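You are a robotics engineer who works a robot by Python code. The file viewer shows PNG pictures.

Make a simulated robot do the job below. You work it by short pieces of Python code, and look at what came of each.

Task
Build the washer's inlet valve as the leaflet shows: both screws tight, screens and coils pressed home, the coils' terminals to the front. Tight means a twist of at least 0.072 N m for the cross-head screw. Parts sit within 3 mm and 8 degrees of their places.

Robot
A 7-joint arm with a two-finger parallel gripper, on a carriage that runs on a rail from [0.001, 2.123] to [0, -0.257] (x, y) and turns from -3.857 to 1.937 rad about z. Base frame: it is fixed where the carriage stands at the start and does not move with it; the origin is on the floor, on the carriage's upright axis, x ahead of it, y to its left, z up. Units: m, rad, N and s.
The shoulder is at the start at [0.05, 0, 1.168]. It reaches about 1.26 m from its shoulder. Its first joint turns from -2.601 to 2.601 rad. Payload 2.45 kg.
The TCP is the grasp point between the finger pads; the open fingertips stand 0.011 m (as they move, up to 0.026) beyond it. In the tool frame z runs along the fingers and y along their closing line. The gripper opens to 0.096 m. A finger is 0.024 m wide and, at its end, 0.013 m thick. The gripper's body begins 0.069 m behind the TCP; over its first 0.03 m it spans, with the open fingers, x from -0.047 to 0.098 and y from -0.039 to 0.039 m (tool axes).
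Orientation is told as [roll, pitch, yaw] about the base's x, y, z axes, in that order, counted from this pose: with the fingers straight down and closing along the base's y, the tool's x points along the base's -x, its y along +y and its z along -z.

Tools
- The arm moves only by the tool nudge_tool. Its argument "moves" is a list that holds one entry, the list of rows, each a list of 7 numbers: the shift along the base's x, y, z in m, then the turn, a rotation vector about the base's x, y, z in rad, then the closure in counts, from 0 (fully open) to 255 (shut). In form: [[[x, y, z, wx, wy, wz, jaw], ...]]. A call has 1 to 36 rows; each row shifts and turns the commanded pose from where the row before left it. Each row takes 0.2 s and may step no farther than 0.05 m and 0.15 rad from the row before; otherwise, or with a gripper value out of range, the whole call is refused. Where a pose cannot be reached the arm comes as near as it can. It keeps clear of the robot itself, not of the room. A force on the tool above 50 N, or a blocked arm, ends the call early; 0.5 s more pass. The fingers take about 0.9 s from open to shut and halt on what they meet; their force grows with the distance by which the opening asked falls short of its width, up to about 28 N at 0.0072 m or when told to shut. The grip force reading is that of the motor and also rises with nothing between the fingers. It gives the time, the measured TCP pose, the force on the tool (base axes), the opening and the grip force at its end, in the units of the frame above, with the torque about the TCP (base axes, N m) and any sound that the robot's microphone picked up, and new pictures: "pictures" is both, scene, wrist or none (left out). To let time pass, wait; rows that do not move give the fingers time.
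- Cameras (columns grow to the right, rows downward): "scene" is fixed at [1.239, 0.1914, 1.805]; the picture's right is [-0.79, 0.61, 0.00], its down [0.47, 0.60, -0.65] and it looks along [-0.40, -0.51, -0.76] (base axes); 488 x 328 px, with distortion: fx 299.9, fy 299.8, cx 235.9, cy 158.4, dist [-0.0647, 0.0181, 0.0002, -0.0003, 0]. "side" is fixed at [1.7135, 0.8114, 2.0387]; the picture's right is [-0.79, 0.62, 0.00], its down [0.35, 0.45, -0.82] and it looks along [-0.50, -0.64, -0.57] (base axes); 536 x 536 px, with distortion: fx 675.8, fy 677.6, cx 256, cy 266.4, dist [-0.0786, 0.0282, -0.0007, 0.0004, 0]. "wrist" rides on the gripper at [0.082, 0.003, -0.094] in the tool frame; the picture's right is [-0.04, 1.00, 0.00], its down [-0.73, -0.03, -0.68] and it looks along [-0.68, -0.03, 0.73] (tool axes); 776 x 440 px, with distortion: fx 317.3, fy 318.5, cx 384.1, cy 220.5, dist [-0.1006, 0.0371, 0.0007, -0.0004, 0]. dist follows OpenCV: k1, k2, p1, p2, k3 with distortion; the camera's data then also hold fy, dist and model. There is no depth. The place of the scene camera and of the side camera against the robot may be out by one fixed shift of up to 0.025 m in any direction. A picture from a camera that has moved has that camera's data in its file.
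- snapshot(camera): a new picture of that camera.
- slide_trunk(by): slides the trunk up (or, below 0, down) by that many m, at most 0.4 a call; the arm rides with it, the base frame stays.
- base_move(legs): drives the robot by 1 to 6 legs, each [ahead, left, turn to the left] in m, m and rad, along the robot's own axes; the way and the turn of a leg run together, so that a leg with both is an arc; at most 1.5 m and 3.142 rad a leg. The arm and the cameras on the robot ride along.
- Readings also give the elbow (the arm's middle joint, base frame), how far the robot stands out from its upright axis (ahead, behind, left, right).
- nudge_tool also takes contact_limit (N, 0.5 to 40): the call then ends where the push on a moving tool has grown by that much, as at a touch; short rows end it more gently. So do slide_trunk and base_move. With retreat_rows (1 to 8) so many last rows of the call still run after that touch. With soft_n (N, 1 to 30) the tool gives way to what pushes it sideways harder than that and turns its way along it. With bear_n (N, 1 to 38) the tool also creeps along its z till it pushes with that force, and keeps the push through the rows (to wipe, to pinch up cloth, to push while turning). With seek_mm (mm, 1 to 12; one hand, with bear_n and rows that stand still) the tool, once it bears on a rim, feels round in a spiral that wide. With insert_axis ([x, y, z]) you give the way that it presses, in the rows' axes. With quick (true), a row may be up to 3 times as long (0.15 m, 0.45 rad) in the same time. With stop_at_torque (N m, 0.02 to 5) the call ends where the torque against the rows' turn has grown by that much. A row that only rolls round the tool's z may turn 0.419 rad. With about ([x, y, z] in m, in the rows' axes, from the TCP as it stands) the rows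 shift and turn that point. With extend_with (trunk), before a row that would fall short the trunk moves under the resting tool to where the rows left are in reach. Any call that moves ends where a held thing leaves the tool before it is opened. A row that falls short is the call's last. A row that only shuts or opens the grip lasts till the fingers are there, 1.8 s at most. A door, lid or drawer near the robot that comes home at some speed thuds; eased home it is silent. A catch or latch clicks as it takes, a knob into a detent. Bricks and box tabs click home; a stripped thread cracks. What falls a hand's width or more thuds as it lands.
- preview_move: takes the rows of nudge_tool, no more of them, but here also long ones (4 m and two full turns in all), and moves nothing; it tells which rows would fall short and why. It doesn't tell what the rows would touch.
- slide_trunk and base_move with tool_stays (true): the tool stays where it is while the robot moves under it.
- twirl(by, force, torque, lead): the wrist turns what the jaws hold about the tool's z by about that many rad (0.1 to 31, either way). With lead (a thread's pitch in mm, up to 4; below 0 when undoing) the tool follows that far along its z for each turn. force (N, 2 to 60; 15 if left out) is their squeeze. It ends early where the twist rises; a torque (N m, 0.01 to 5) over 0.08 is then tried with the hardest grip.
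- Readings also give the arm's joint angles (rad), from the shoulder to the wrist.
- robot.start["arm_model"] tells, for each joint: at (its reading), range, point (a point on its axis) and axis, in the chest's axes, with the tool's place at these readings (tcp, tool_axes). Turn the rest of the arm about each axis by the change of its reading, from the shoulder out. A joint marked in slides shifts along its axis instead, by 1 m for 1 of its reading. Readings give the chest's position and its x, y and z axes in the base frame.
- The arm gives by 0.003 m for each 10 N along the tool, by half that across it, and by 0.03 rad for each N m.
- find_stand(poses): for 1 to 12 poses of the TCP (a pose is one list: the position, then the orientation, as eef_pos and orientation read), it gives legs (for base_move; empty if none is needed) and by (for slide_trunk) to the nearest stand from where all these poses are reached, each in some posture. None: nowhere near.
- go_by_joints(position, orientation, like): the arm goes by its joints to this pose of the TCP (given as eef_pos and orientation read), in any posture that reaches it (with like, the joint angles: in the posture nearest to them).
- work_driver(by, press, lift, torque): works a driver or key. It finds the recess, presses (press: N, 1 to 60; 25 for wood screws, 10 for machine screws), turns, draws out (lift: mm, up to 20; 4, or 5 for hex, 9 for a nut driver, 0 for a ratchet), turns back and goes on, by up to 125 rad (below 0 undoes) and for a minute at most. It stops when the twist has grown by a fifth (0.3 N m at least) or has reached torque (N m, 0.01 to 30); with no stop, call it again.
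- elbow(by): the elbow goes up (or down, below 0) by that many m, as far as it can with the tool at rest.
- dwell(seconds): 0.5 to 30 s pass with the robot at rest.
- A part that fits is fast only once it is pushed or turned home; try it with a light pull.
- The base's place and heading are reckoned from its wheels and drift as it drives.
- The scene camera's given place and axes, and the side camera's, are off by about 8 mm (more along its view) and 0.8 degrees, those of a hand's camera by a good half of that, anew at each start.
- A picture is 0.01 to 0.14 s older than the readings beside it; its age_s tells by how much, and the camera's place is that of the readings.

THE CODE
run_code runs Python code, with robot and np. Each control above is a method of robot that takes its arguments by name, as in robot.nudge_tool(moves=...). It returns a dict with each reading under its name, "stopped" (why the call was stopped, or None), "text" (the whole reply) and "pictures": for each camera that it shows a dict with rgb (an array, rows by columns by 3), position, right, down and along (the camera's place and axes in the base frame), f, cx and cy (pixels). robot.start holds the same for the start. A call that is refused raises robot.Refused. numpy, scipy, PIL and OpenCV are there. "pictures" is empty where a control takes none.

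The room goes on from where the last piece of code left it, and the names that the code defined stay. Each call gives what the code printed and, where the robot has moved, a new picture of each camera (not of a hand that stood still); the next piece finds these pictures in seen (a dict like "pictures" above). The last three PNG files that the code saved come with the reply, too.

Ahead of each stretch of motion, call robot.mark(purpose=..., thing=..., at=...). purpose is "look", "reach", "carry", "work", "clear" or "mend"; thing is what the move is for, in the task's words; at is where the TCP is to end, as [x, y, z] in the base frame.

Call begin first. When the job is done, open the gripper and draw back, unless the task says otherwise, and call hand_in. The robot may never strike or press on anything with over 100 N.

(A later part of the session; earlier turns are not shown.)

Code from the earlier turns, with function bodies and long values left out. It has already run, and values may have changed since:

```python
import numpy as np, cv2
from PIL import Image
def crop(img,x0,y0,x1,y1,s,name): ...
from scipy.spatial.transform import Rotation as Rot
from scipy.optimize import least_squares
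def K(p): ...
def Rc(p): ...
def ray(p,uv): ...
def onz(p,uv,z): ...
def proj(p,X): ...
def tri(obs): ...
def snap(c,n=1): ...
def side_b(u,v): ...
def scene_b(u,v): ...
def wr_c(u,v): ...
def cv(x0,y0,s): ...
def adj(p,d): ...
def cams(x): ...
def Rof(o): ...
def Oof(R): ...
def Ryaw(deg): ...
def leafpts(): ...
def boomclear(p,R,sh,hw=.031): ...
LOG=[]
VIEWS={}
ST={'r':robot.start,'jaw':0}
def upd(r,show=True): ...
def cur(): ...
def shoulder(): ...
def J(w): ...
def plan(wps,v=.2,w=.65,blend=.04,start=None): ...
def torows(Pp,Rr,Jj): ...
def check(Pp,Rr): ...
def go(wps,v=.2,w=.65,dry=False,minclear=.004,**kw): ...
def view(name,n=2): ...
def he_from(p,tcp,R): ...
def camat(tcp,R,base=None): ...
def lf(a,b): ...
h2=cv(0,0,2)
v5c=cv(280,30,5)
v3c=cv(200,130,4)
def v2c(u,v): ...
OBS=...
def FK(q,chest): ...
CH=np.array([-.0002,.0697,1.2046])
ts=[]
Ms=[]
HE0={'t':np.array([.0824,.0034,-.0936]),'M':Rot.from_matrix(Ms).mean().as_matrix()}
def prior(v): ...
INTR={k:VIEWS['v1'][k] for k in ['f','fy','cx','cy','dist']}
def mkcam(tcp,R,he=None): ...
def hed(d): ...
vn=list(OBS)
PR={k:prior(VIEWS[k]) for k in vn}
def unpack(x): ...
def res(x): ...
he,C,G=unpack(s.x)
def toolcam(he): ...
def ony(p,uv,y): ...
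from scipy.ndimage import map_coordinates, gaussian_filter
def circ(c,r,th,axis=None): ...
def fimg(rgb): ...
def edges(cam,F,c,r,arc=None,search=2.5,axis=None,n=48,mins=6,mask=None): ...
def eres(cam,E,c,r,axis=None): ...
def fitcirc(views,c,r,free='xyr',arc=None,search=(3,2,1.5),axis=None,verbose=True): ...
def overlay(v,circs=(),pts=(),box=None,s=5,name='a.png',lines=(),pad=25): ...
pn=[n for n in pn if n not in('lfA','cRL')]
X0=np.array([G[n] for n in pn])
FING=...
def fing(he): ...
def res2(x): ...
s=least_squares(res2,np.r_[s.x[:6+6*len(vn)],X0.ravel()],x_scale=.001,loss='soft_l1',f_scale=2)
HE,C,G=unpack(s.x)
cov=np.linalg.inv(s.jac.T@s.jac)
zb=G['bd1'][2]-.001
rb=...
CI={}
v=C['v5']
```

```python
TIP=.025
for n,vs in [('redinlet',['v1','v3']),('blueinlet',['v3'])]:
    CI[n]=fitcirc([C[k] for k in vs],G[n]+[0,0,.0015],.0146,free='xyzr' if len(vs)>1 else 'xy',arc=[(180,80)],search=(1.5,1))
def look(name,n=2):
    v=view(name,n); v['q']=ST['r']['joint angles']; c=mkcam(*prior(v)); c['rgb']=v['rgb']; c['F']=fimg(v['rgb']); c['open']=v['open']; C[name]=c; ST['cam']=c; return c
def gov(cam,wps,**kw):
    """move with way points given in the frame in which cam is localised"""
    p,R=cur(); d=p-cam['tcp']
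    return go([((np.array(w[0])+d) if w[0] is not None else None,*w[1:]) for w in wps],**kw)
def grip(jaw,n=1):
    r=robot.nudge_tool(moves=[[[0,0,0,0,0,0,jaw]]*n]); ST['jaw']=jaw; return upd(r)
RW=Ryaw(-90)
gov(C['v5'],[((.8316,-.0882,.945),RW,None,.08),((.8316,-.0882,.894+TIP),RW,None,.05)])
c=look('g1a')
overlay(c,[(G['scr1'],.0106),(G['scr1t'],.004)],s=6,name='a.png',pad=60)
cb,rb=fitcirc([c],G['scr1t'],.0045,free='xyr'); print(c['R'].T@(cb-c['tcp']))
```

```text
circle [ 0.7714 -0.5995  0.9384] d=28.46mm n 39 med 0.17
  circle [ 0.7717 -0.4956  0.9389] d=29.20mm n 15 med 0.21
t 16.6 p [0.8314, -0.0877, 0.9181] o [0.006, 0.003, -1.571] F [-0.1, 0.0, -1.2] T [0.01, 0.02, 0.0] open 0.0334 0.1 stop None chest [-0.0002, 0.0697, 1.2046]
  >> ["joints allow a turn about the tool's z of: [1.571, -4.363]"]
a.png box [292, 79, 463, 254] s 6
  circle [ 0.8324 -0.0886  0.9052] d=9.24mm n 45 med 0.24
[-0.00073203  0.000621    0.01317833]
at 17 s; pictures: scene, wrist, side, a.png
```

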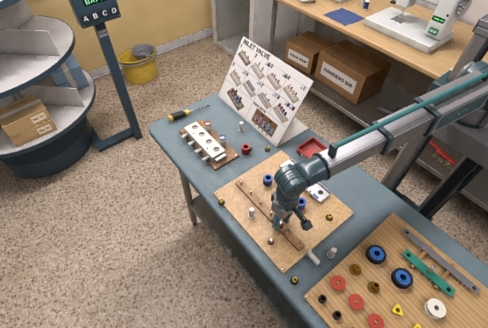

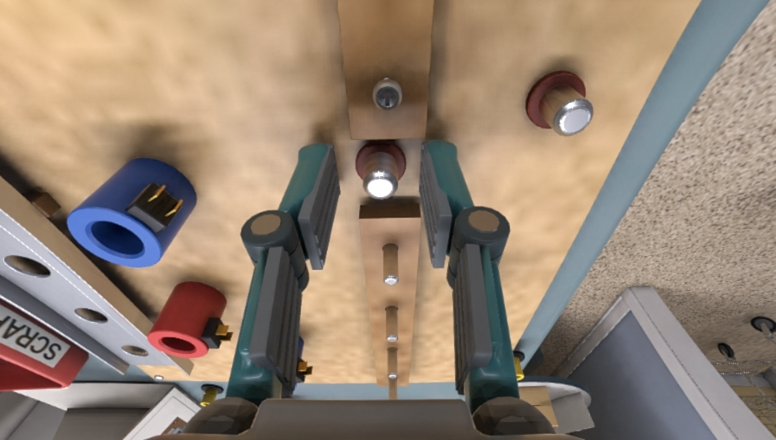

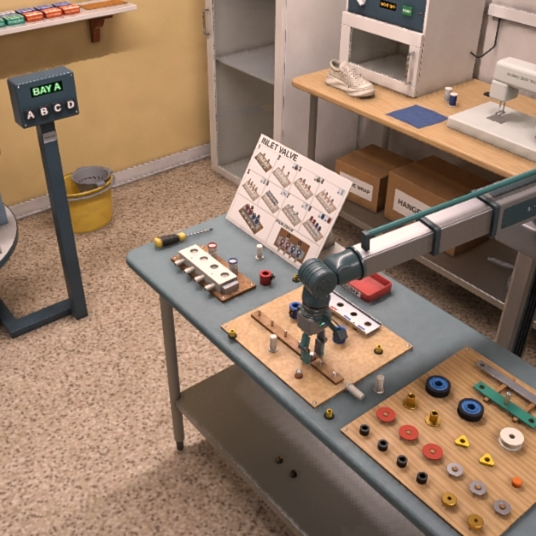

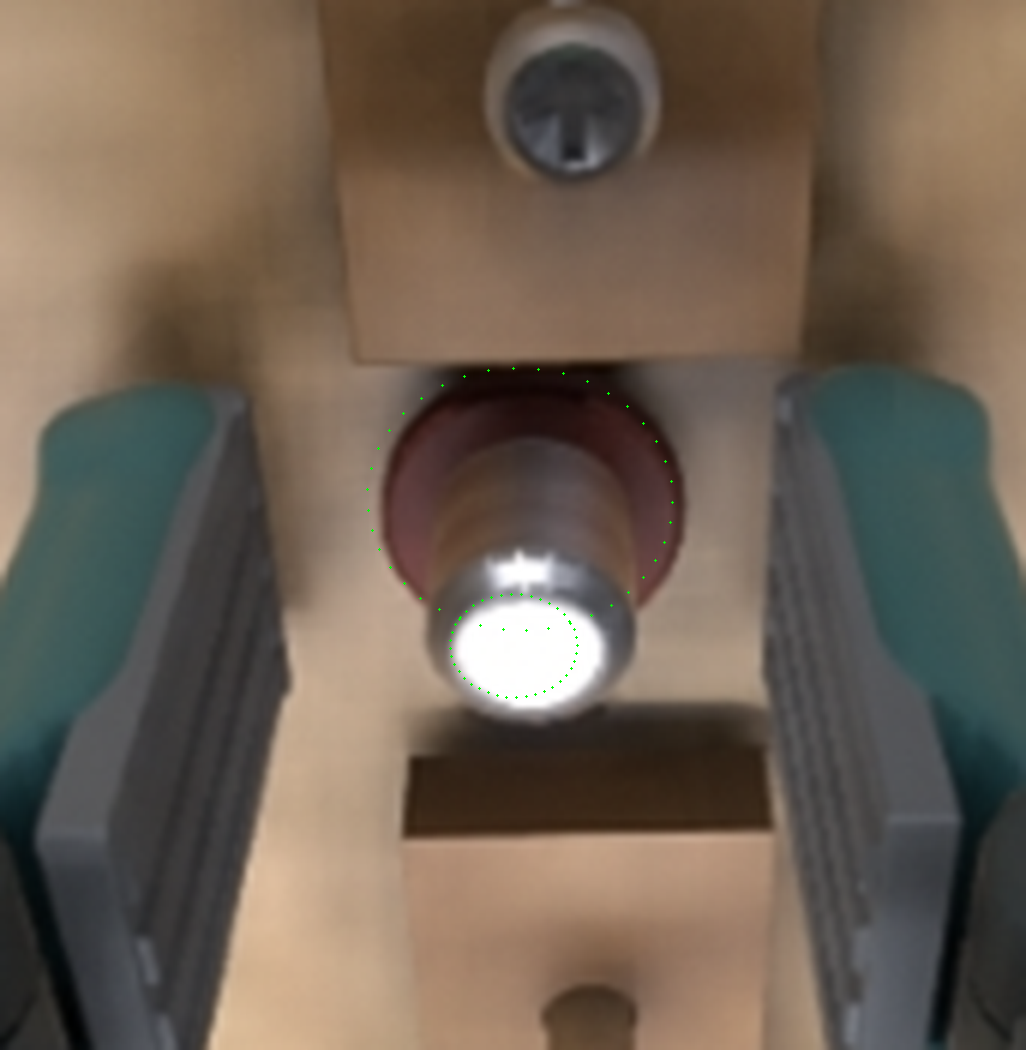

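```python
Rcmd=Rof(LOG[1]['orientation']); pc=np.array([.4849,-.7046,1.2340])
tg=[Ryaw(-85),Rot.from_rotvec([0,.35,0]).as_matrix()@Ryaw(-150),RW,RW,RW,RW]
tp=[(.70,-.62,1.11),(.66,-.45,1.08),(.76,-.40,1.02),(.80,-.17,1.01),(.835,-.084,.965),np.array([.8316,-.0882,.919])+np.array(LOG[6]['eef_pos'])-C['v5']['tcp']]
for i in range(6):
    Rcmd=tg[i]@Rof(LOG[1+i]['orientation']).T@Rcmd; pc=pc+np.array(tp[i])-LOG[1+i]['eef_pos']
    print(Rot.from_matrix(Rcmd@tg[i].T).as_rotvec().round(4),'meas',Rot.from_matrix(Rof(LOG[2+i]['orientation'])@tg[i].T).as_rotvec().round(4),'pos meas-cmd',(C[['v1','v2','v3','v4','v5','g1a'][i]]['tcp']-pc).round(4))
r=grip(255)
c=look('g1b')
robot.mark(purpose='carry',thing='screen',at=[.7714,-.5997,.967])
go([((.8316,-.0882,.975),RW,None,.15),((.80,-.40,1.0),RW,None),((.7714,-.5997,.995),RW,None),((.7714,-.5997,.977),RW,None,.06)])
c=look('h1')
overlay(c,[CI['redinlet'],CI['hole1'],CI['hole2']],s=5,name='a.png',pad=40)
```

```text
[ 0.  0. -0.] meas [ 0.0005  0.0061 -0.0015] pos meas-cmd [-0.0009 -0.0006  0.0006]
[-0.0048 -0.0021  0.0033] meas [-0.0072 -0.0038  0.003 ] pos meas-cmd [-0.0017 -0.0011 -0.001 ]
[-0.0004  0.0027  0.0011] meas [ 0.001   0.003  -0.0012] pos meas-cmd [ 0.0004 -0.0008 -0.0004]
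[-0.0014 -0.0003  0.0023] meas [-0.006   0.003  -0.0022] pos meas-cmd [ 0.0004 -0.0012 -0.    ]
[ 0.0046 -0.0033  0.0045] meas [ 0.003  -0.005   0.0018] pos meas-cmd [ 0.001  -0.001  -0.0003]
[0.0016 0.0017 0.0027] meas [ 0.003  -0.006  -0.0002] pos meas-cmd [ 0.0011 -0.0007 -0.001 ]
t 17.3 p [0.8313, -0.0878, 0.9183] o [0.001, -0.003, -1.572] F [-0.6, -1.0, 0.6] T [-0.03, -0.02, -0.02] open 0.0137 28.1 stop None chest [-0.0003, 0.0696, 1.2046]
  >> ['mean force: [0.04, -0.1, 0.28]', "joints allow a turn about the tool's z of: [1.571, -4.363]"]
t 21.4 p [0.7698, -0.6012, 0.9764] o [-0.002, 0.01, -1.571] F [0.8, 0.1, 0.4] T [-0.04, 0.03, 0.0] open 0.0137 27.5 stop None chest [-0.0002, 0.0696, 1.2046]
  >> ["joints allow a turn about the tool's z of: [2.094, -3.84]"]
a.png box [309, 6, 561, 237] s 5
at 21 s; pictures: scene, wrist, side, a.png
```

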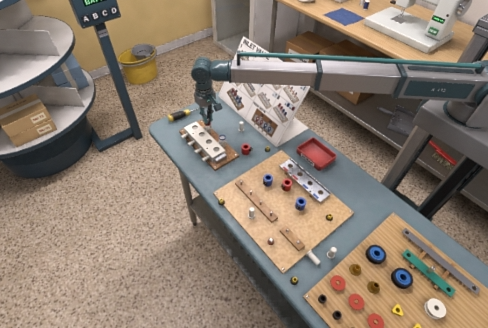

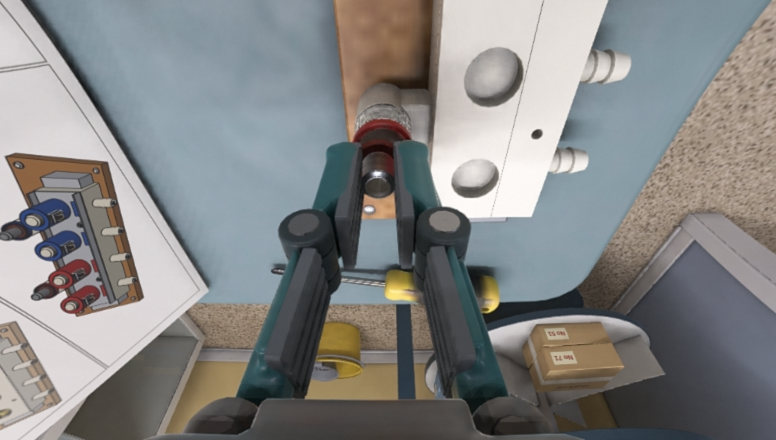

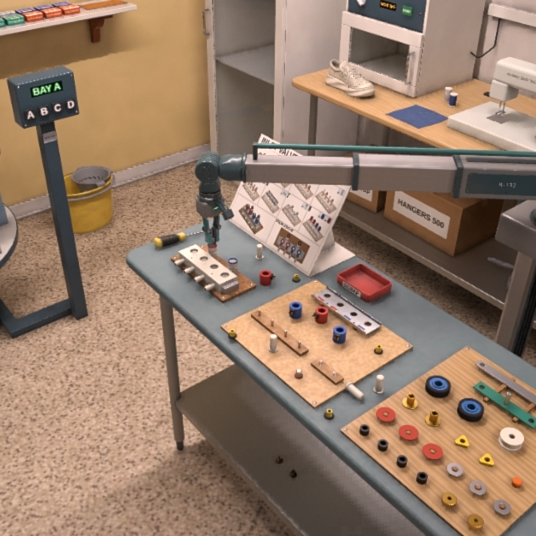

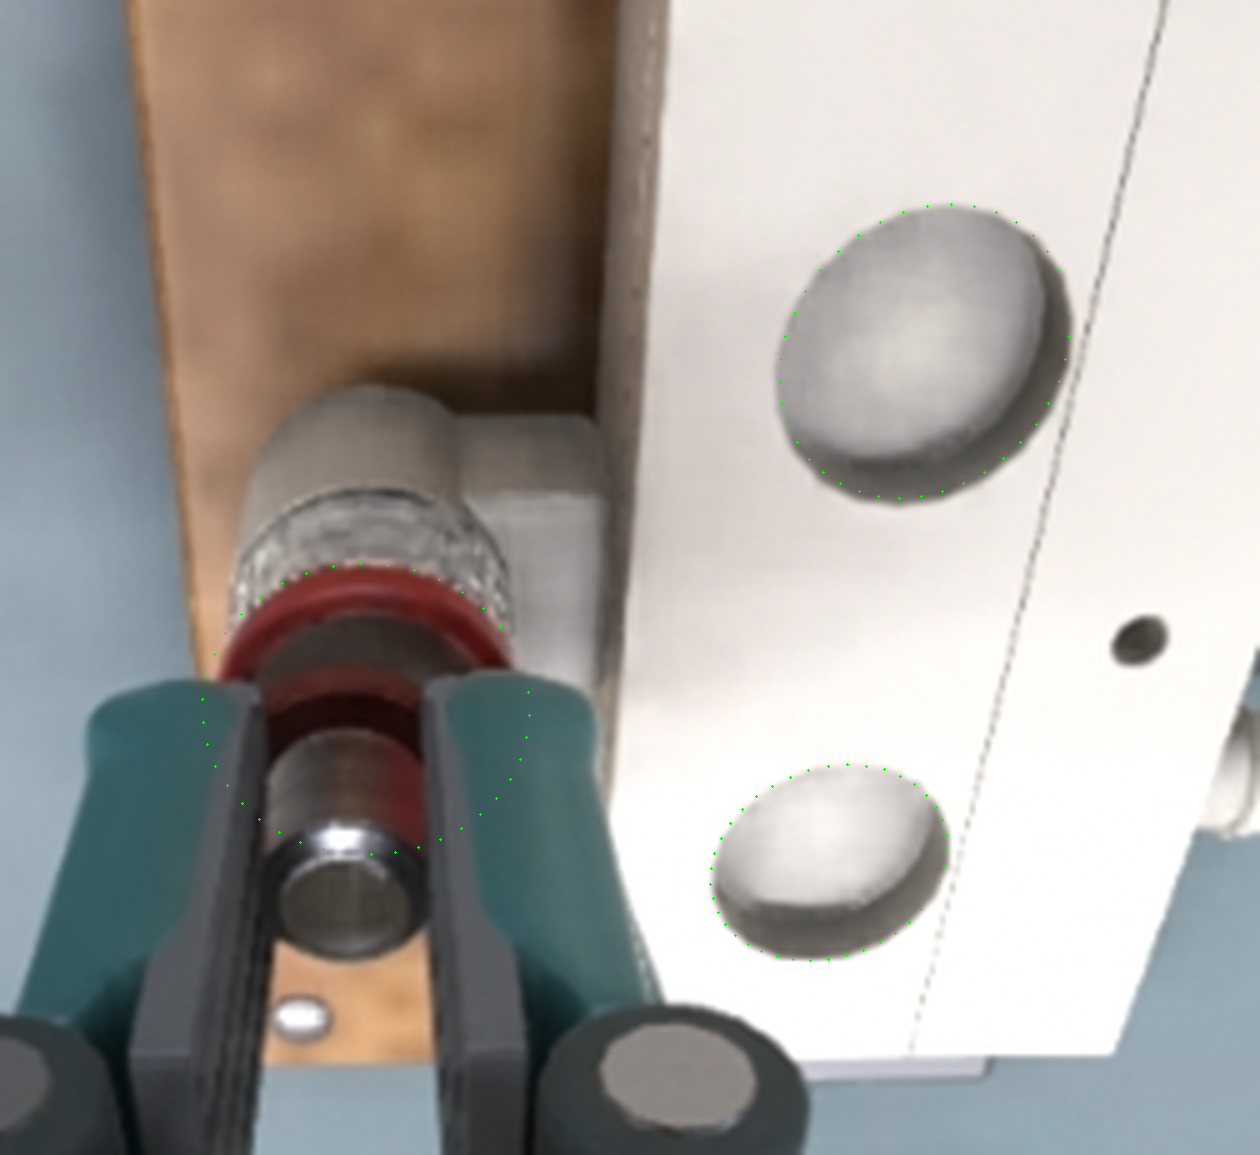

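```python
import itertools
ZV=.924
HOLE=[np.array([.8191,-.626+.0519*k,ZV]) for k in range(4)]
SH=[np.array([.8452,-.6001,ZV]),np.array([.8453,-.4963,ZV])]
INL=[np.array([.7713,-.6001,.9388]),np.array([.7713,-.4963,.9388])]
def hullmask(m,cam,X):
    X=np.array(X); d=(X-cam['position'])@cam['along']; X=X[d>.02]
    cv2.fillConvexPoly(m,cv2.convexHull(np.round(proj(cam,X)).astype(np.int32)),1)
def gmask(cam,extra=(),cyl=()):
    m=np.zeros(cam['rgb'].shape[:2],np.uint8); tc=toolcam(HE); w=cam['open']/2
    tip=.0103+np.sqrt(.057**2-(w-.009)**2)-np.sqrt(.057**2-.039**2)
    for sg in(-1,1):
        hullmask(m,tc,[(x,sg*y,z) for x in(-.013,.013) for y,z in[(w-.0005,tip+.0005),(w+.014,tip+.0005),(w-.0005,tip-.05),(w+.021,tip-.05)]])
        hullmask(m,tc,[(x,sg*y,z) for x in(-.02,.02) for y,z in[(w+.002,tip-.03),(w+.024,tip-.028),(.012,-.07),(.036,-.07)]])
    m[395:,140:630]=1
    for (c0,r,h) in extra: hullmask(m,tc,np.vstack([circ(c0,r,np.linspace(0,6.3,16)),circ(np.array(c0)+[0,0,h],r,np.linspace(0,6.3,16))]))
    for (c0,r,h) in cyl: hullmask(m,cam,np.vstack([circ(c0,r,np.linspace(0,6.3,16)),circ(np.array(c0)+[0,0,h],r,np.linspace(0,6.3,16))]))
    cam['mask']=cv2.dilate(m,np.ones((5,5),np.uint8)); return cam['mask']
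def localize(cam,LM,verbose=True,search=(4,2,1.5),sp=.0006,sr=.0008):
    """LM: list of (centre,r,arc). refines cam in place"""
    p0,Rr=cam.get('prior',(cam['tcp'],cam['R'])); cam['prior']=(p0,Rr); x=np.zeros(6)
    mk=lambda x: mkcam(p0+x[:3],Rot.from_rotvec(x[3:]).as_matrix()@Rr)
    for s_ in search:
        q=mk(x); Es=[edges(q,cam['F'],c_,r_,a_,min(s_,max(1.5,.6*r_*317/np.linalg.norm(c_-q['position']))),n=48 if r_>.004 else 16,mask=cam.get('mask')) for c_,r_,a_ in LM]
        f=lambda x: np.concatenate([eres(mk(x),E,l[0],l[1])/.35 for E,l in zip(Es,LM)]+[x[:3]/sp,x[3:]/sr])
        s=least_squares(f,x,x_scale=.001,loss='soft_l1',f_scale=1.); x=s.x
    cam.update(mk(x))
    if verbose: print('  loc d',(x*1000).round(2),'n',[len(E) for E in Es],'med px',[round(float(np.median(np.abs(eres(cam,E,l[0],l[1])))),2) if len(E) else None for E,l in zip(Es,LM)],'tcp',cam['tcp'].round(4))
    return cam
def intool(cam):
    t=toolcam(HE); t['rgb']=cam['rgb']; t['F']=cam['F']; return t
c=C['h1']; gmask(c)
for k in (0,1): fitcirc([c],HOLE[k],.01225)
fitcirc([c],SH[0],.002,search=(2,1.5))
RH=.0123
localize(c,[(HOLE[0],RH,None),(HOLE[1],RH,None),(SH[0],.0021,None)])
t=intool(c)
print('top'); ct,rt=fitcirc([t],[-.0007,0,.0135],.0046,free='xyr')
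t1=intool(C['g1b']); fitcirc([t1],[-.0007,0,.0135],.0046,free='xyr')
overlay(t,[(ct,rt),(ct+[0,0,.0185],.0105),(ct+[0,0,.0155],.0105),(ct+[0,0,.0155],.007)],s=8,name='a.png')
overlay(c,[(INL[0],.0143),(INL[0],.0112)],s=8,name='b.png')
```

```text
circle [ 0.819 -0.626  0.924] d=24.86mm n 14 med 0.08
  circle [ 0.8192 -0.5745  0.924 ] d=24.94mm n 48 med 0.10
  circle [ 0.8451 -0.6004  0.924 ] d=5.15mm n 48 med 0.07
  loc d [ 0.17  0.05 -0.9  -0.44  0.12 -0.58] n [14, 48, 13] med px [0.54, 0.22, 0.54] tcp [ 0.7704 -0.6008  0.976 ]
top
  circle [-0.0014 -0.0002  0.0135] d=9.77mm n 43 med 0.30
  circle [-0.001  -0.0003  0.0135] d=8.99mm n 48 med 0.25
a.png box [328, 114, 428, 223] s 8
b.png box [323, 95, 439, 204] s 8
at 21 s; pictures: a.png, b.png
```

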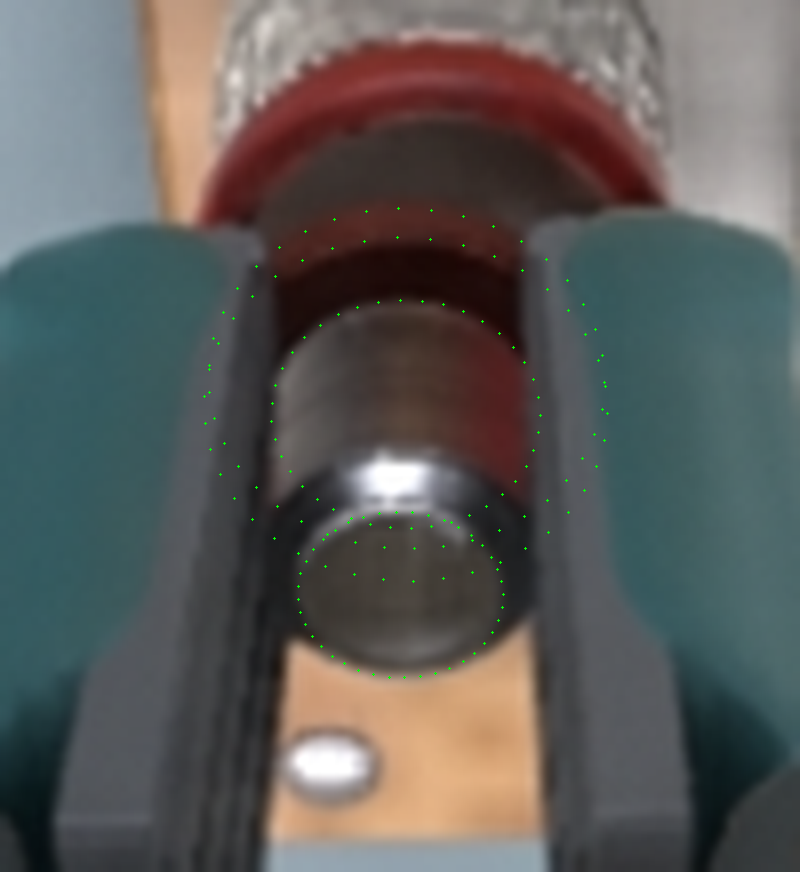

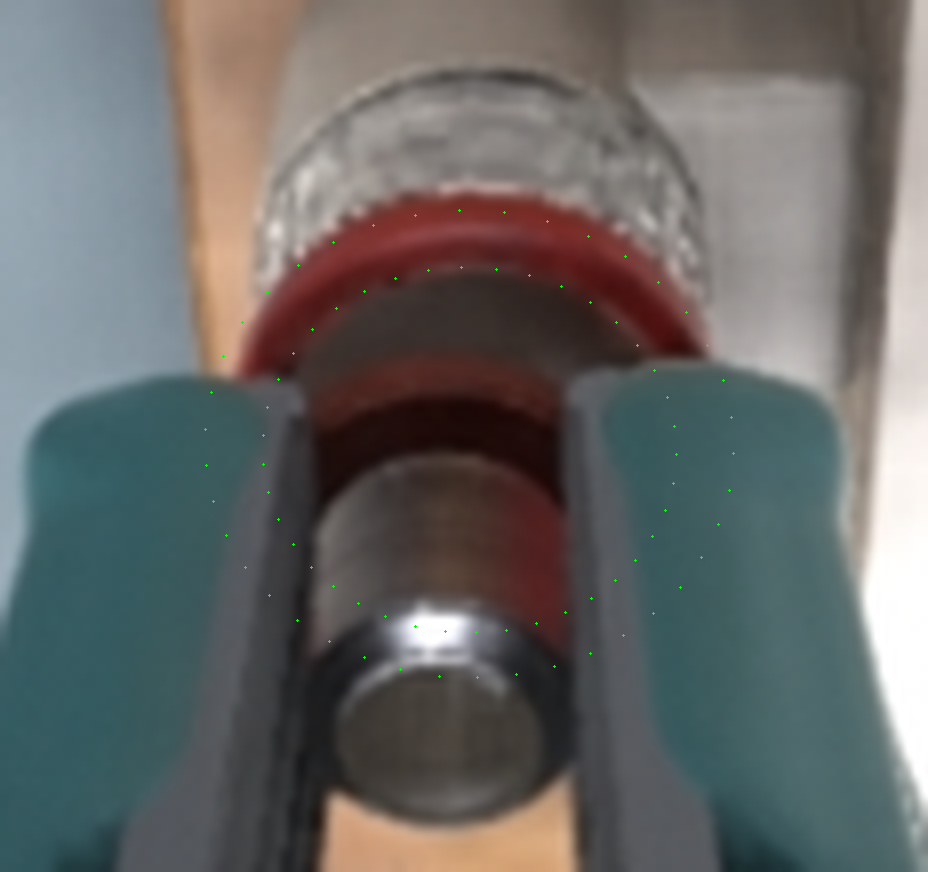

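```python
RH=.01243; RS=.00255
def held(cam,pt): return cam['tcp']+cam['R']@np.array(pt)
def rel(steps,jaw=None,**kw):
    """steps: list of (delta xyz, n rows[, jaw])"""
    rows=[]
    for s_ in steps:
        j=s_[2] if len(s_)>2 else ST['jaw']; j0=ST['jaw']
        rows+=[[*map(float,np.array(s_[0],float)/s_[1]),0,0,0,float(j)] for i in range(s_[1])]; ST['jaw']=j
    return upd(robot.nudge_tool(moves=[rows],**kw))
PSCR=np.array([-.0013,-.0002,.032])
c=C['h1']; localize(c,[(HOLE[0],RH,None),(HOLE[1],RH,None),(SH[0],RS,None)])
b=held(c,PSCR); d=INL[0]-b; print(b,d)
z0=cur()[0][2]
r=rel([((d[0],d[1],d[2]+.002),2),((0,0,-.010),10)],contact_limit=5)
c=look('h1b'); gmask(c); localize(c,[(HOLE[0],RH,None),(HOLE[1],RH,None),(SH[0],RS,None)]); print('bottom',held(c,PSCR))
overlay(c,[(INL[0],.0143),(INL[0],.0112)],s=8,name='a.png')
```

```text
loc d [-0.14  0.4   0.25 -0.44 -0.08  0.45] n [14, 48, 16] med px [0.13, 0.17, 0.13] tcp [ 0.7701 -0.6004  0.9772]
[ 0.76980112 -0.60141723  0.94515947] [ 0.00149888  0.00131723 -0.00635947]
t 24.4 p [0.7715, -0.6003, 0.9672] o [-0.002, 0.008, -1.571] F [-0.2, -1.1, -0.2] T [-0.04, 0.01, -0.04] open 0.0137 27.8 stop stopped in row 12: the force on the tool changed by as much as was asked; the commanded pose now lies on the row's line, as far along as the tool got chest [-0.0003, 0.0696, 1.2045]
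  >> ["joints allow a turn about the tool's z of: [2.094, -3.84]", "stopped in row 12: the force on the tool changed by as much as was asked; the commanded pose now lies on the row's line, as far along as the tool got"]
  loc d [ 0.04  0.42 -0.02 -0.37 -0.09  0.59] n [10, 48, 16] med px [0.19, 0.16, 0.13] tcp [ 0.7717 -0.5995  0.9672]
bottom [ 0.77145013 -0.60058649  0.93521794]
a.png box [318, 108, 437, 217] s 8
at 24 s; pictures: scene, wrist, side, a.png
```

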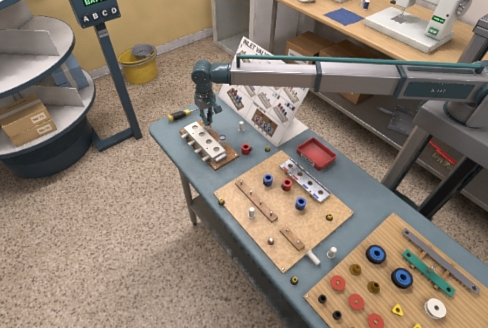

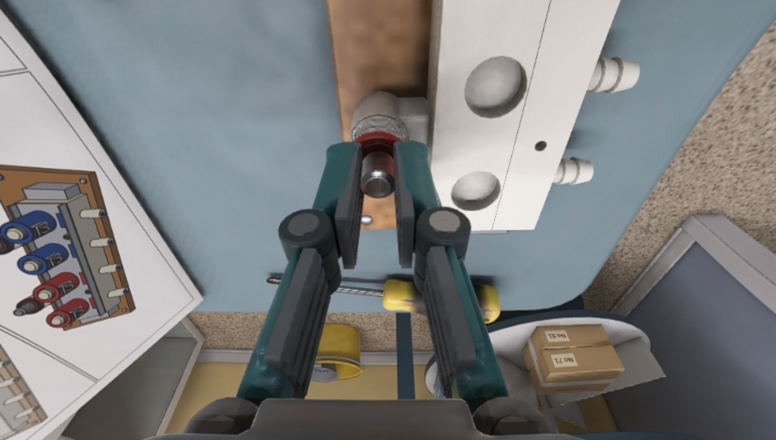

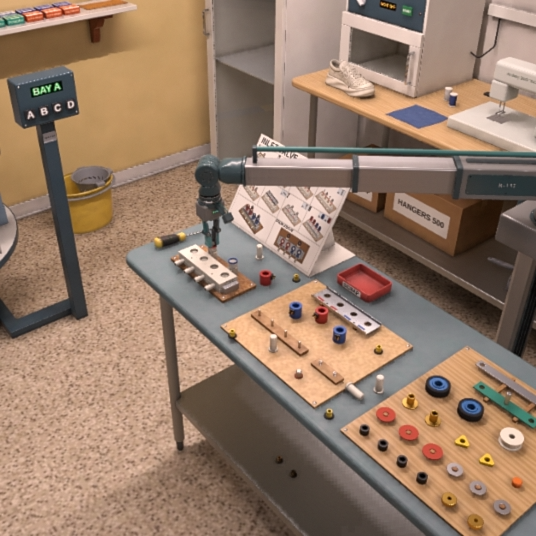

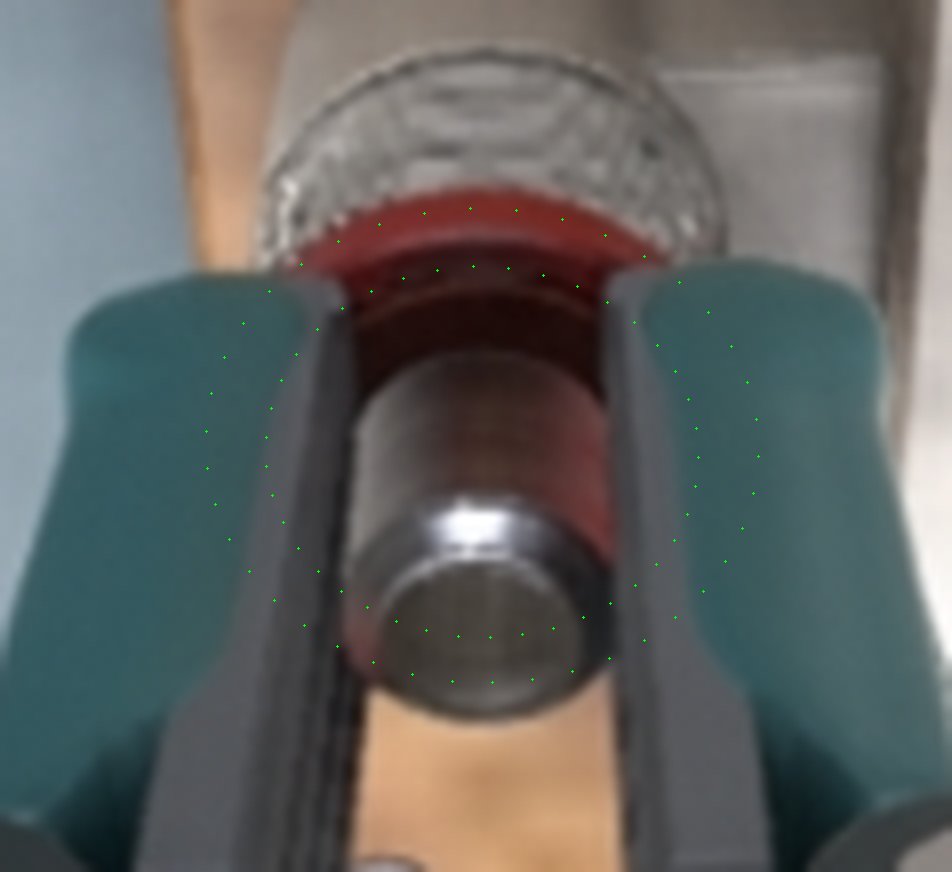

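```python
robot.mark(purpose='work',thing='screen',at=[.7714,-.600,.966])
r=rel([((0,0,-.008),5),((0,0,0),2)])
c=look('h1c'); gmask(c); localize(c,[(HOLE[0],RH,None),(HOLE[1],RH,None),(SH[0],RS,None)]); print('bottom',held(c,PSCR))
t=intool(c); fitcirc([t],[-.0013,0,.0135],.0048,free='xyr')
overlay(c,[(INL[0],.0143),(INL[0],.0112)],s=8,name='a.png')
```

```text
t 25.9 p [0.7714, -0.6002, 0.967] o [0.0, 0.004, -1.571] F [1.3, -2.1, 16.6] T [-0.06, 0.02, 0.01] open 0.0137 27.4 stop None chest [-0.0015, 0.0711, 1.2054]
  >> ['mean force: [1.46, -1.82, 16.48]', "joints allow a turn about the tool's z of: [2.094, -3.84]"]
  loc d [-0.08  0.35 -0.01 -0.38 -0.09  0.87] n [10, 48, 16] med px [0.18, 0.14, 0.16] tcp [ 0.7717 -0.5994  0.967 ]
bottom [ 0.7714637  -0.60058381  0.93500783]
  circle [-0.0015 -0.0001  0.0135] d=9.71mm n 44 med 0.23
a.png box [318, 108, 437, 218] s 8
at 26 s; pictures: scene, wrist, side, a.png
```

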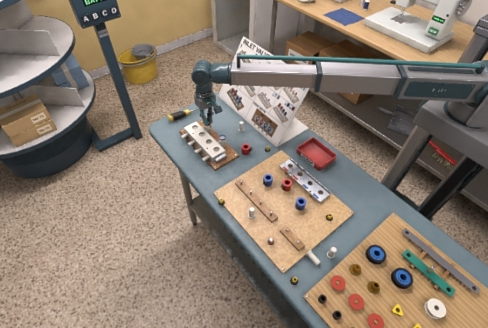

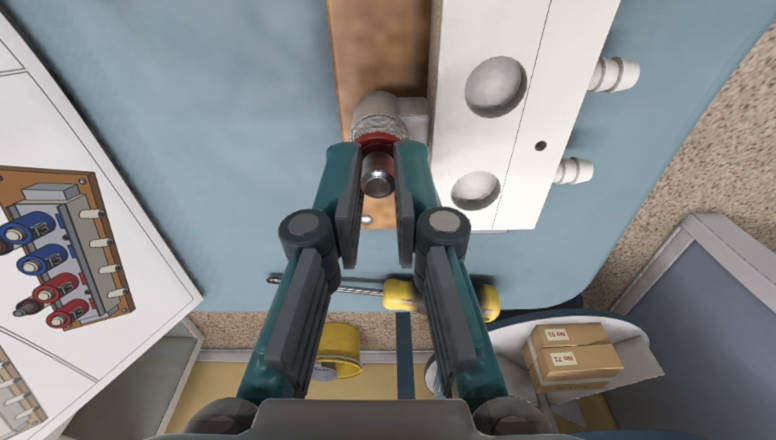

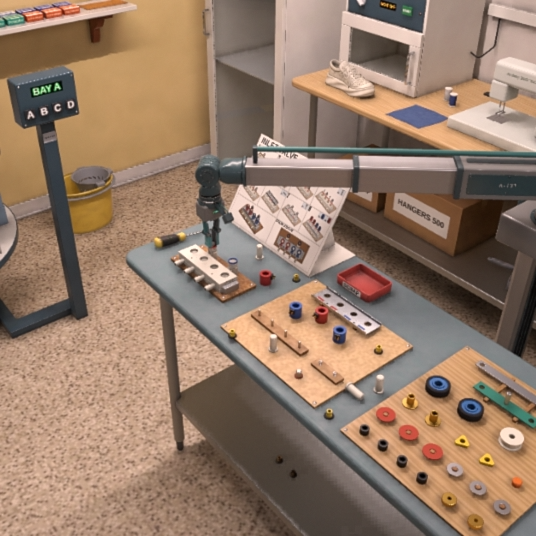

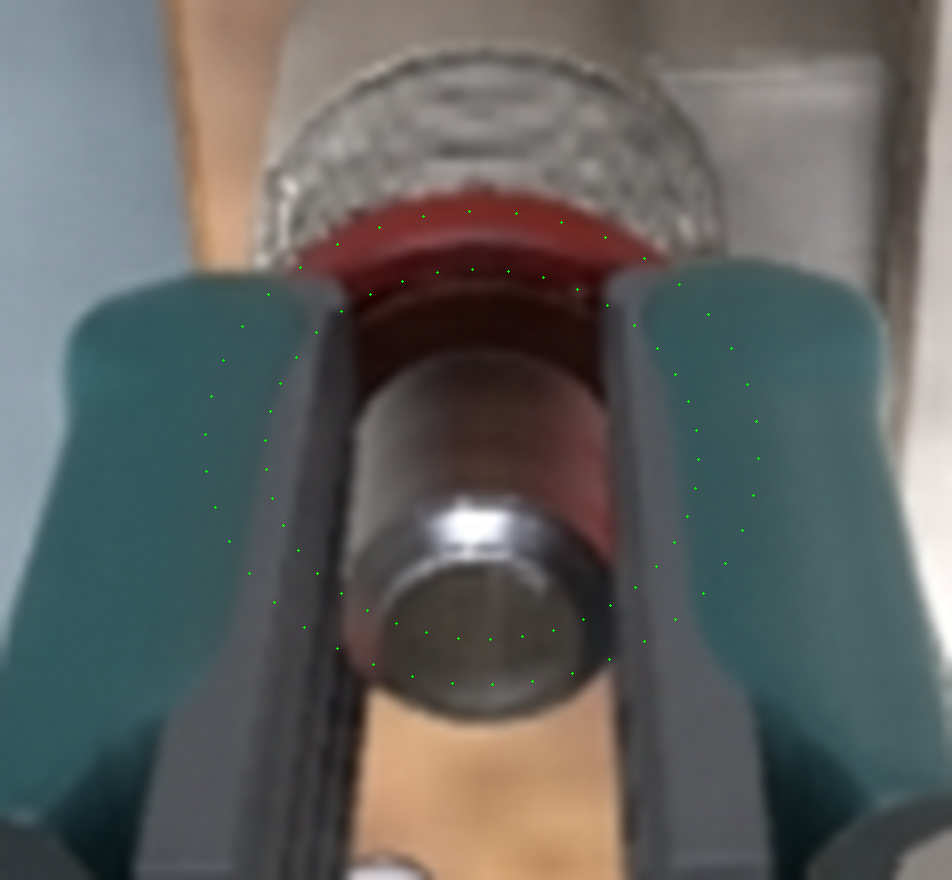

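```python
r=rel([((0,0,-.005),3),((0,0,0),2)])
c=look('h1d'); gmask(c); localize(c,[(HOLE[0],RH,None),(HOLE[1],RH,None),(SH[0],RS,None)]); print('bottom',held(c,PSCR))
r=rel([((0,0,.013),3),((0,0,.002),1),((0,0,0),3)])
c=look('h1e'); gmask(c); localize(c,[(HOLE[0],RH,None),(HOLE[1],RH,None),(SH[0],RS,None)]); print('bottom',held(c,PSCR))
t=intool(c); fitcirc([t],[-.0013,0,.0135],.0048,free='xyr')
```

```text
t 27.0 p [0.7714, -0.6001, 0.9669] o [-0.002, 0.0, -1.569] F [1.0, -3.5, 26.1] T [-0.12, 0.08, 0.0] open 0.0137 28.0 stop None chest [-0.0019, 0.0705, 1.2054]
  >> ['mean force: [0.52, -3.24, 25.04]', "joints allow a turn about the tool's z of: [2.094, -3.84]"]
  loc d [-0.29  0.08  0.64 -0.44 -0.19  0.62] n [11, 48, 16] med px [0.14, 0.14, 0.14] tcp [ 0.7717 -0.5993  0.9671]
bottom [ 0.77149055 -0.60061924  0.93509644]
t 28.5 p [0.7727, -0.6004, 0.9666] o [-0.004, 0.007, -1.572] F [-1.1, -2.2, -1.1] T [-0.06, 0.05, -0.01] open 0.0137 28.0 stop None chest [0.0012, 0.0687, 1.2044]
  >> ['mean force: [-1.36, -2.17, -1.1]', "joints allow a turn about the tool's z of: [2.094, -3.84]"]
  loc d [-0.91  0.38  0.41 -0.44 -0.13  0.7 ] n [11, 48, 16] med px [0.18, 0.13, 0.15] tcp [ 0.772  -0.5994  0.9677]
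bottom [ 0.77168955 -0.60053699  0.93571524]
  circle [-0.0015 -0.0001  0.0135] d=9.69mm n 44 med 0.20
at 29 s; pictures: scene, wrist, side
```

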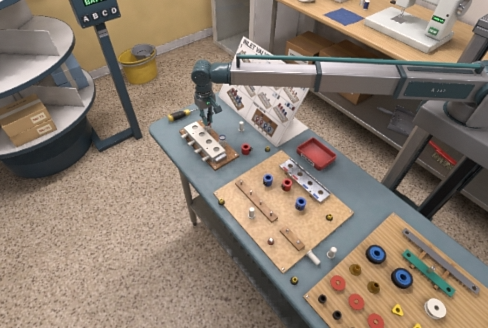

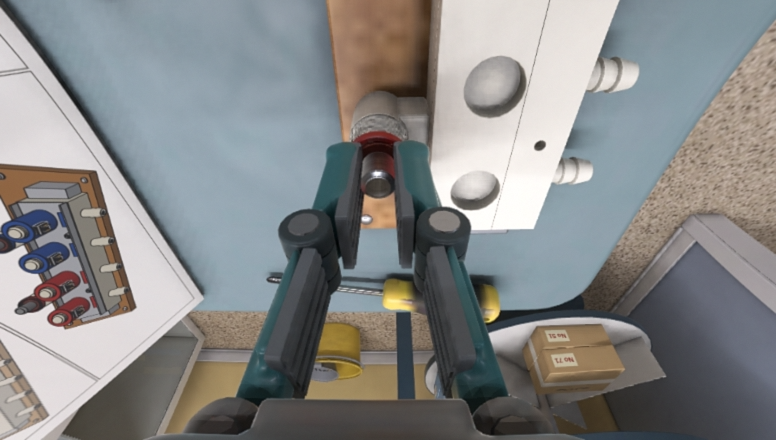

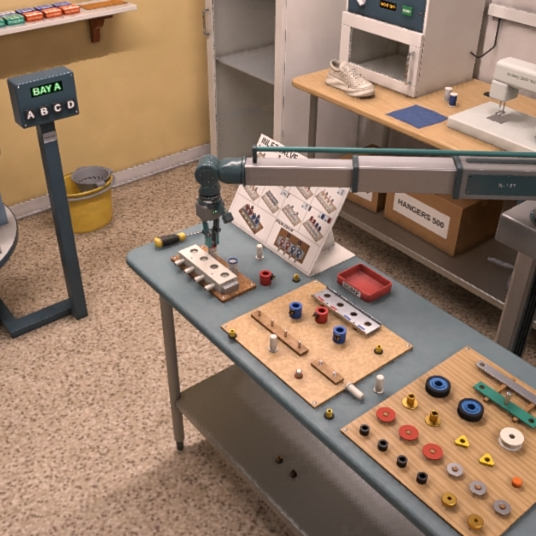

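```python
r=rel([((0,0,.001),1),((0,0,0),3)])
LV=[(HOLE[0],RH,None),(HOLE[1],RH,None),(SH[0],RS,None)]
c=look('h1f'); gmask(c); localize(c,LV); print('bottom',held(c,PSCR))
t=intool(c); fitcirc([t],[-.0013,0,.0135],.0048,free='xyr')
```

```text
t 29.4 p [0.7727, -0.6004, 0.9671] o [-0.004, 0.007, -1.572] F [-0.3, -2.2, -0.4] T [-0.08, 0.04, 0.03] open 0.0137 28.3 stop None chest [0.0011, 0.0687, 1.2045]
  >> ['mean force: [-1.22, -2.43, -0.47]', "joints allow a turn about the tool's z of: [2.094, -3.84]"]
  loc d [-0.92  0.42  0.41 -0.36 -0.13  1.04] n [10, 48, 16] med px [0.18, 0.1, 0.18] tcp [ 0.772  -0.5994  0.9684]
bottom [ 0.77170322 -0.6005053   0.93639762]
  circle [-0.0015 -0.0001  0.0135] d=9.67mm n 42 med 0.19
at 29 s; pictures: scene, wrist, side
```

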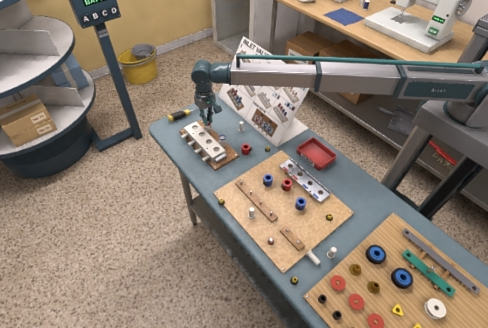

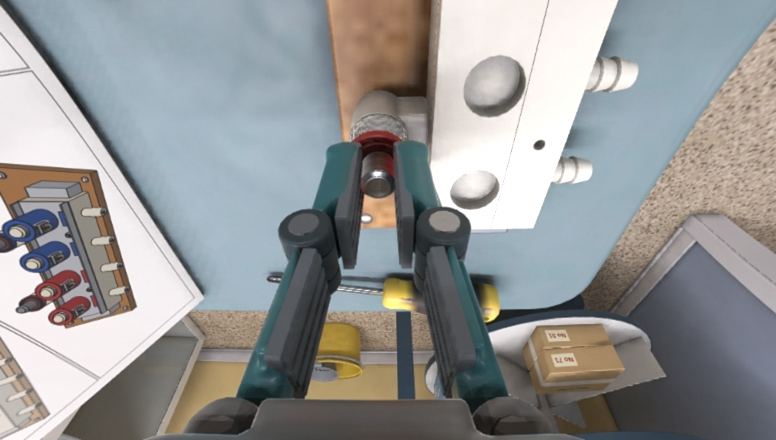

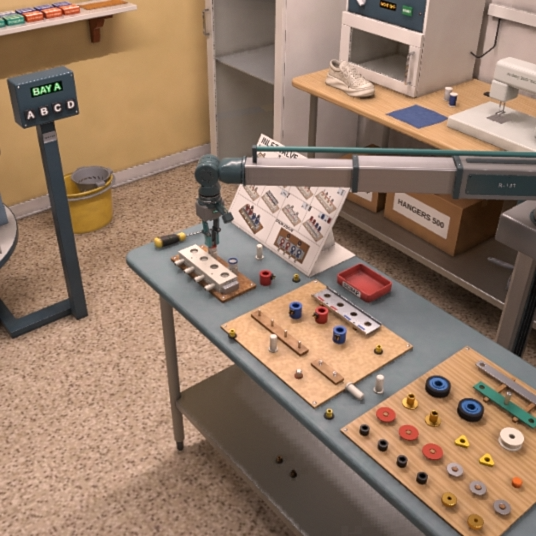

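```python
ims=[]
for k,i in [('v1',0),('v3',1),('v3',0)]:
    v=C[k]; gmask(v) if 'open' in v else None
    uv=proj(v,INL[i])[0].astype(int); s_=14 if k=='v1' or i==1 else 14
    ims.append(overlay(v,[(INL[i],.0143),(INL[i],.0112),(INL[i]-[0,0,.0037],.0112)],box=[uv[0]-26,uv[1]-30,uv[0]+26,uv[1]+30],s=10,name=None))
raw=[]
for k,i in [('v1',0),('v3',1),('v3',0)]:
    v=C[k]; uv=proj(v,INL[i])[0].astype(int); raw.append(overlay(v,[],box=[uv[0]-26,uv[1]-30,uv[0]+26,uv[1]+30],s=10,name=None))
Image.fromarray(np.vstack([np.hstack(ims),np.hstack(raw)])).save('a.png')
def gam(rgb,g=.5): return (255*(rgb/255.)**g).astype(np.uint8)
Image.fromarray(np.hstack([np.array(Image.fromarray(gam(C[k]['rgb'][110:200,345:415])).resize((490,630),Image.LANCZOS)) for k in ['h1','h1d','h1f']])).save('b.png')
```

```text
at 29 s; pictures: a.png, b.png
```

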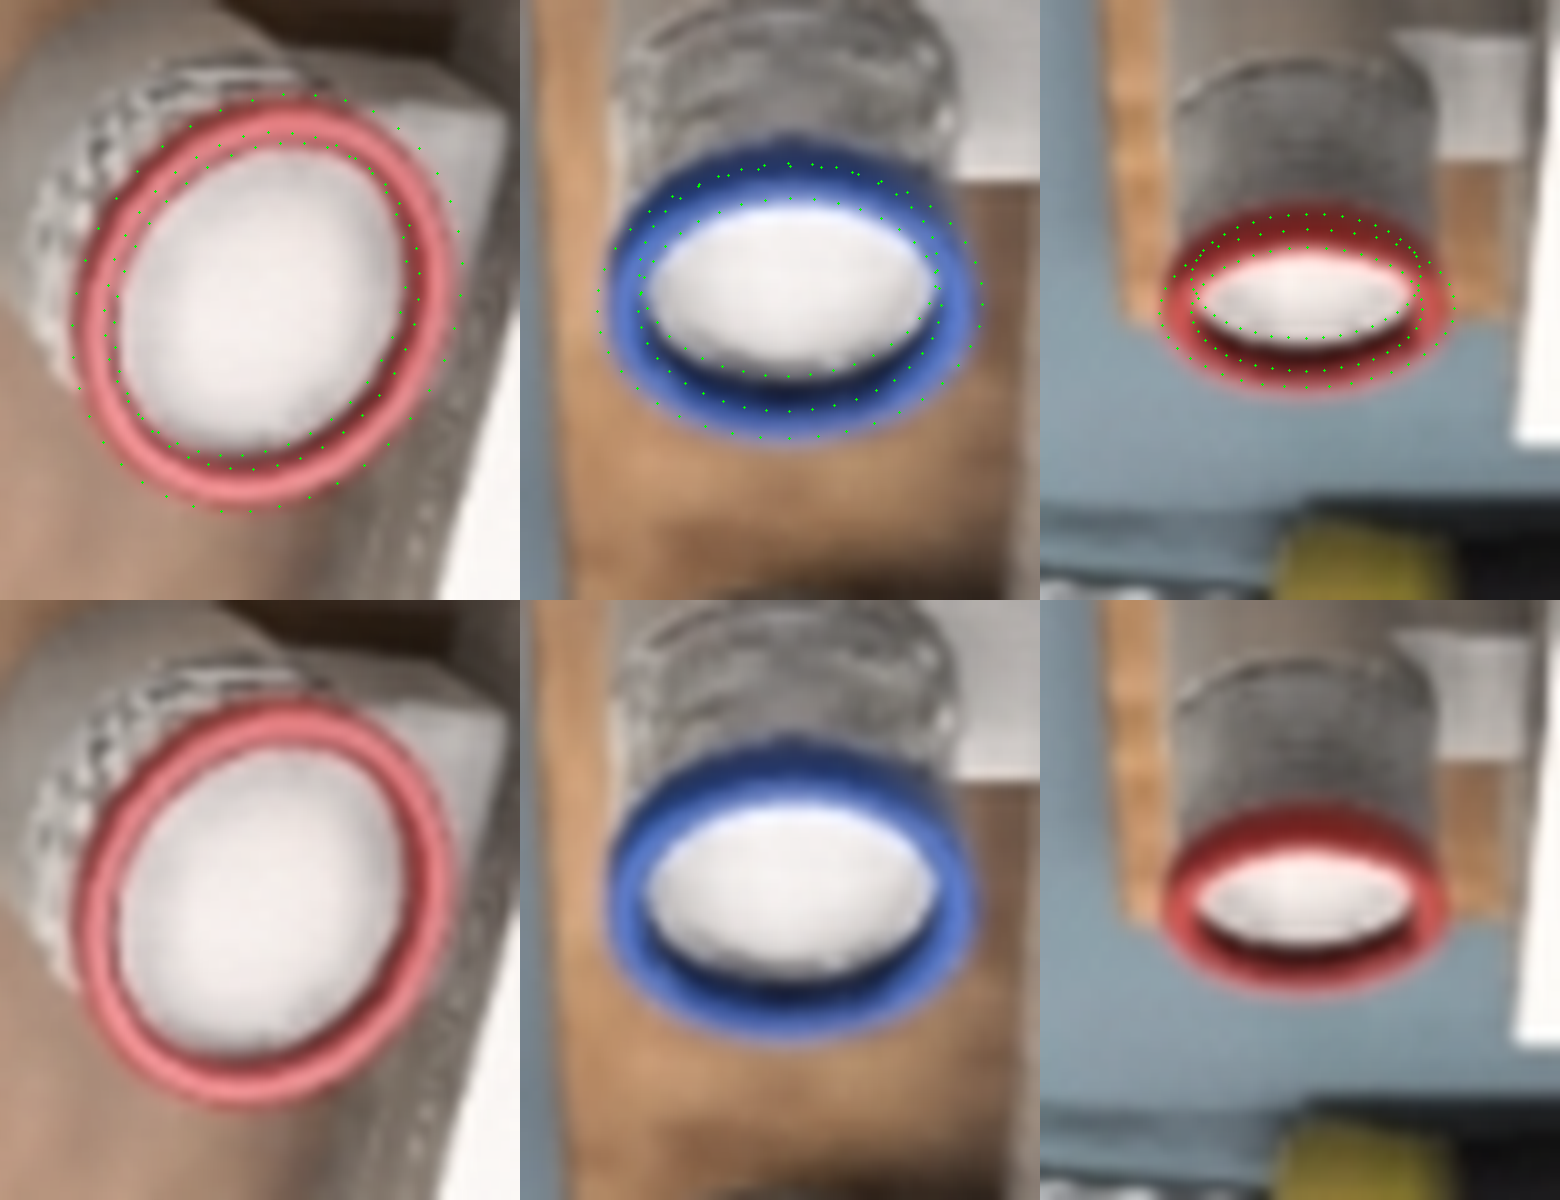

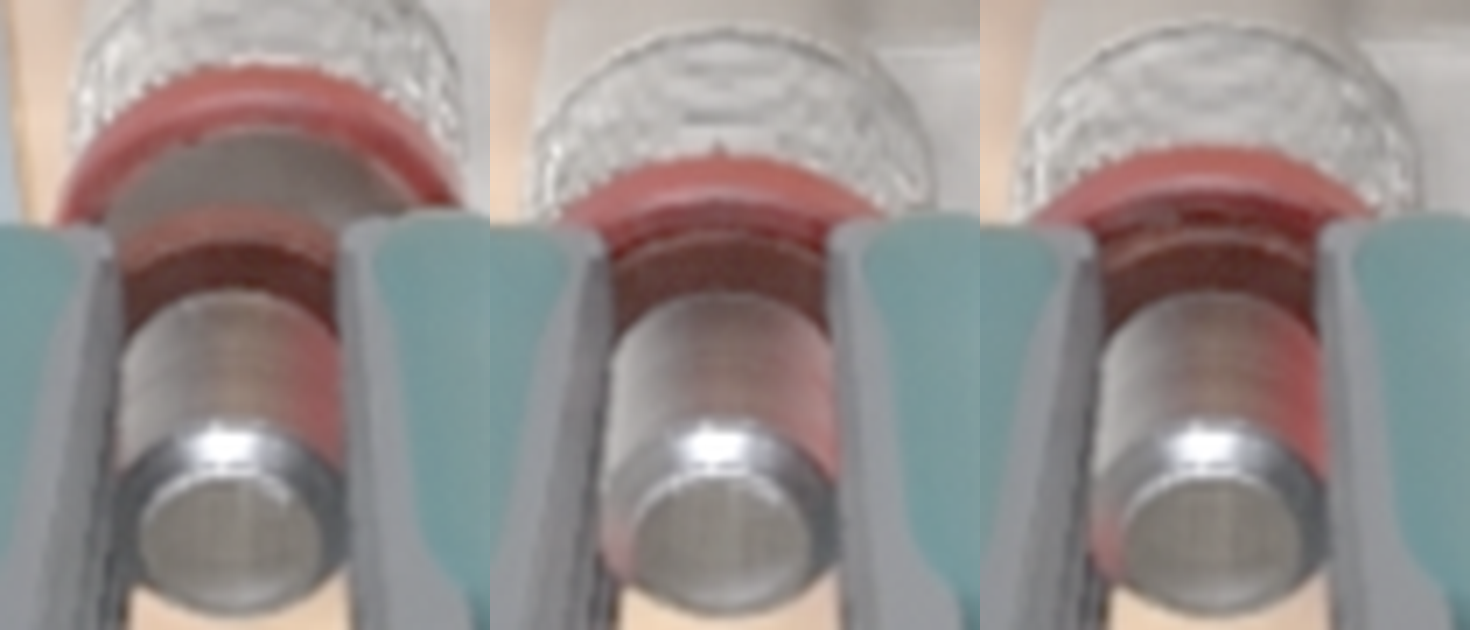

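```python
robot.mark(purpose='mend',thing='screen',at=[.7714,-.600,.973])
def st(name,LM=None,pt=None,**kw):
    c=look(name); gmask(c,**kw); localize(c,LM or LV,verbose=False); print('   tcp',c['tcp'].round(4),'held',held(c,pt if pt is not None else PSCR).round(4)); return c
r=rel([((0,0,.0015),1),((0,0,0),3)]); st('h1g')
r=rel([((0,0,.003),2),((0,0,0),3)]); c=st('h1h')
t=intool(c); fitcirc([t],[-.0013,0,.0135],.0048,free='xyr')
Image.fromarray(np.hstack([np.array(Image.fromarray(gam(C[k]['rgb'][110:200,345:415])).resize((490,630),Image.LANCZOS)) for k in ['h1f','h1g','h1h']])).save('b.png')
```

```text
t 30.3 p [0.7723, -0.5982, 0.9715] o [-0.002, 0.009, -1.57] F [-0.2, -1.0, 0.4] T [0.02, 0.01, -0.01] open 0.0137 27.9 stop None chest [0.0011, 0.0689, 1.2045]
  >> ['mean force: [-1.21, -1.41, 0.27]', "joints allow a turn about the tool's z of: [2.094, -3.84]"]
   tcp [ 0.7727 -0.5985  0.9707] held [ 0.7724 -0.5995  0.9387]
t 31.4 p [0.7721, -0.5989, 0.9741] o [-0.002, 0.009, -1.572] F [-0.3, 0.6, 0.2] T [-0.02, -0.01, 0.01] open 0.0137 28.0 stop None chest [0.0012, 0.0689, 1.2045]
  >> ['mean force: [0.21, 0.07, 0.04]', "joints allow a turn about the tool's z of: [2.094, -3.84]"]
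   tcp [ 0.7714 -0.5989  0.9744] held [ 0.7711 -0.5999  0.9424]
  circle [-0.0014 -0.0002  0.0135] d=9.76mm n 43 med 0.30
at 31 s; pictures: scene, wrist, side, b.png
```

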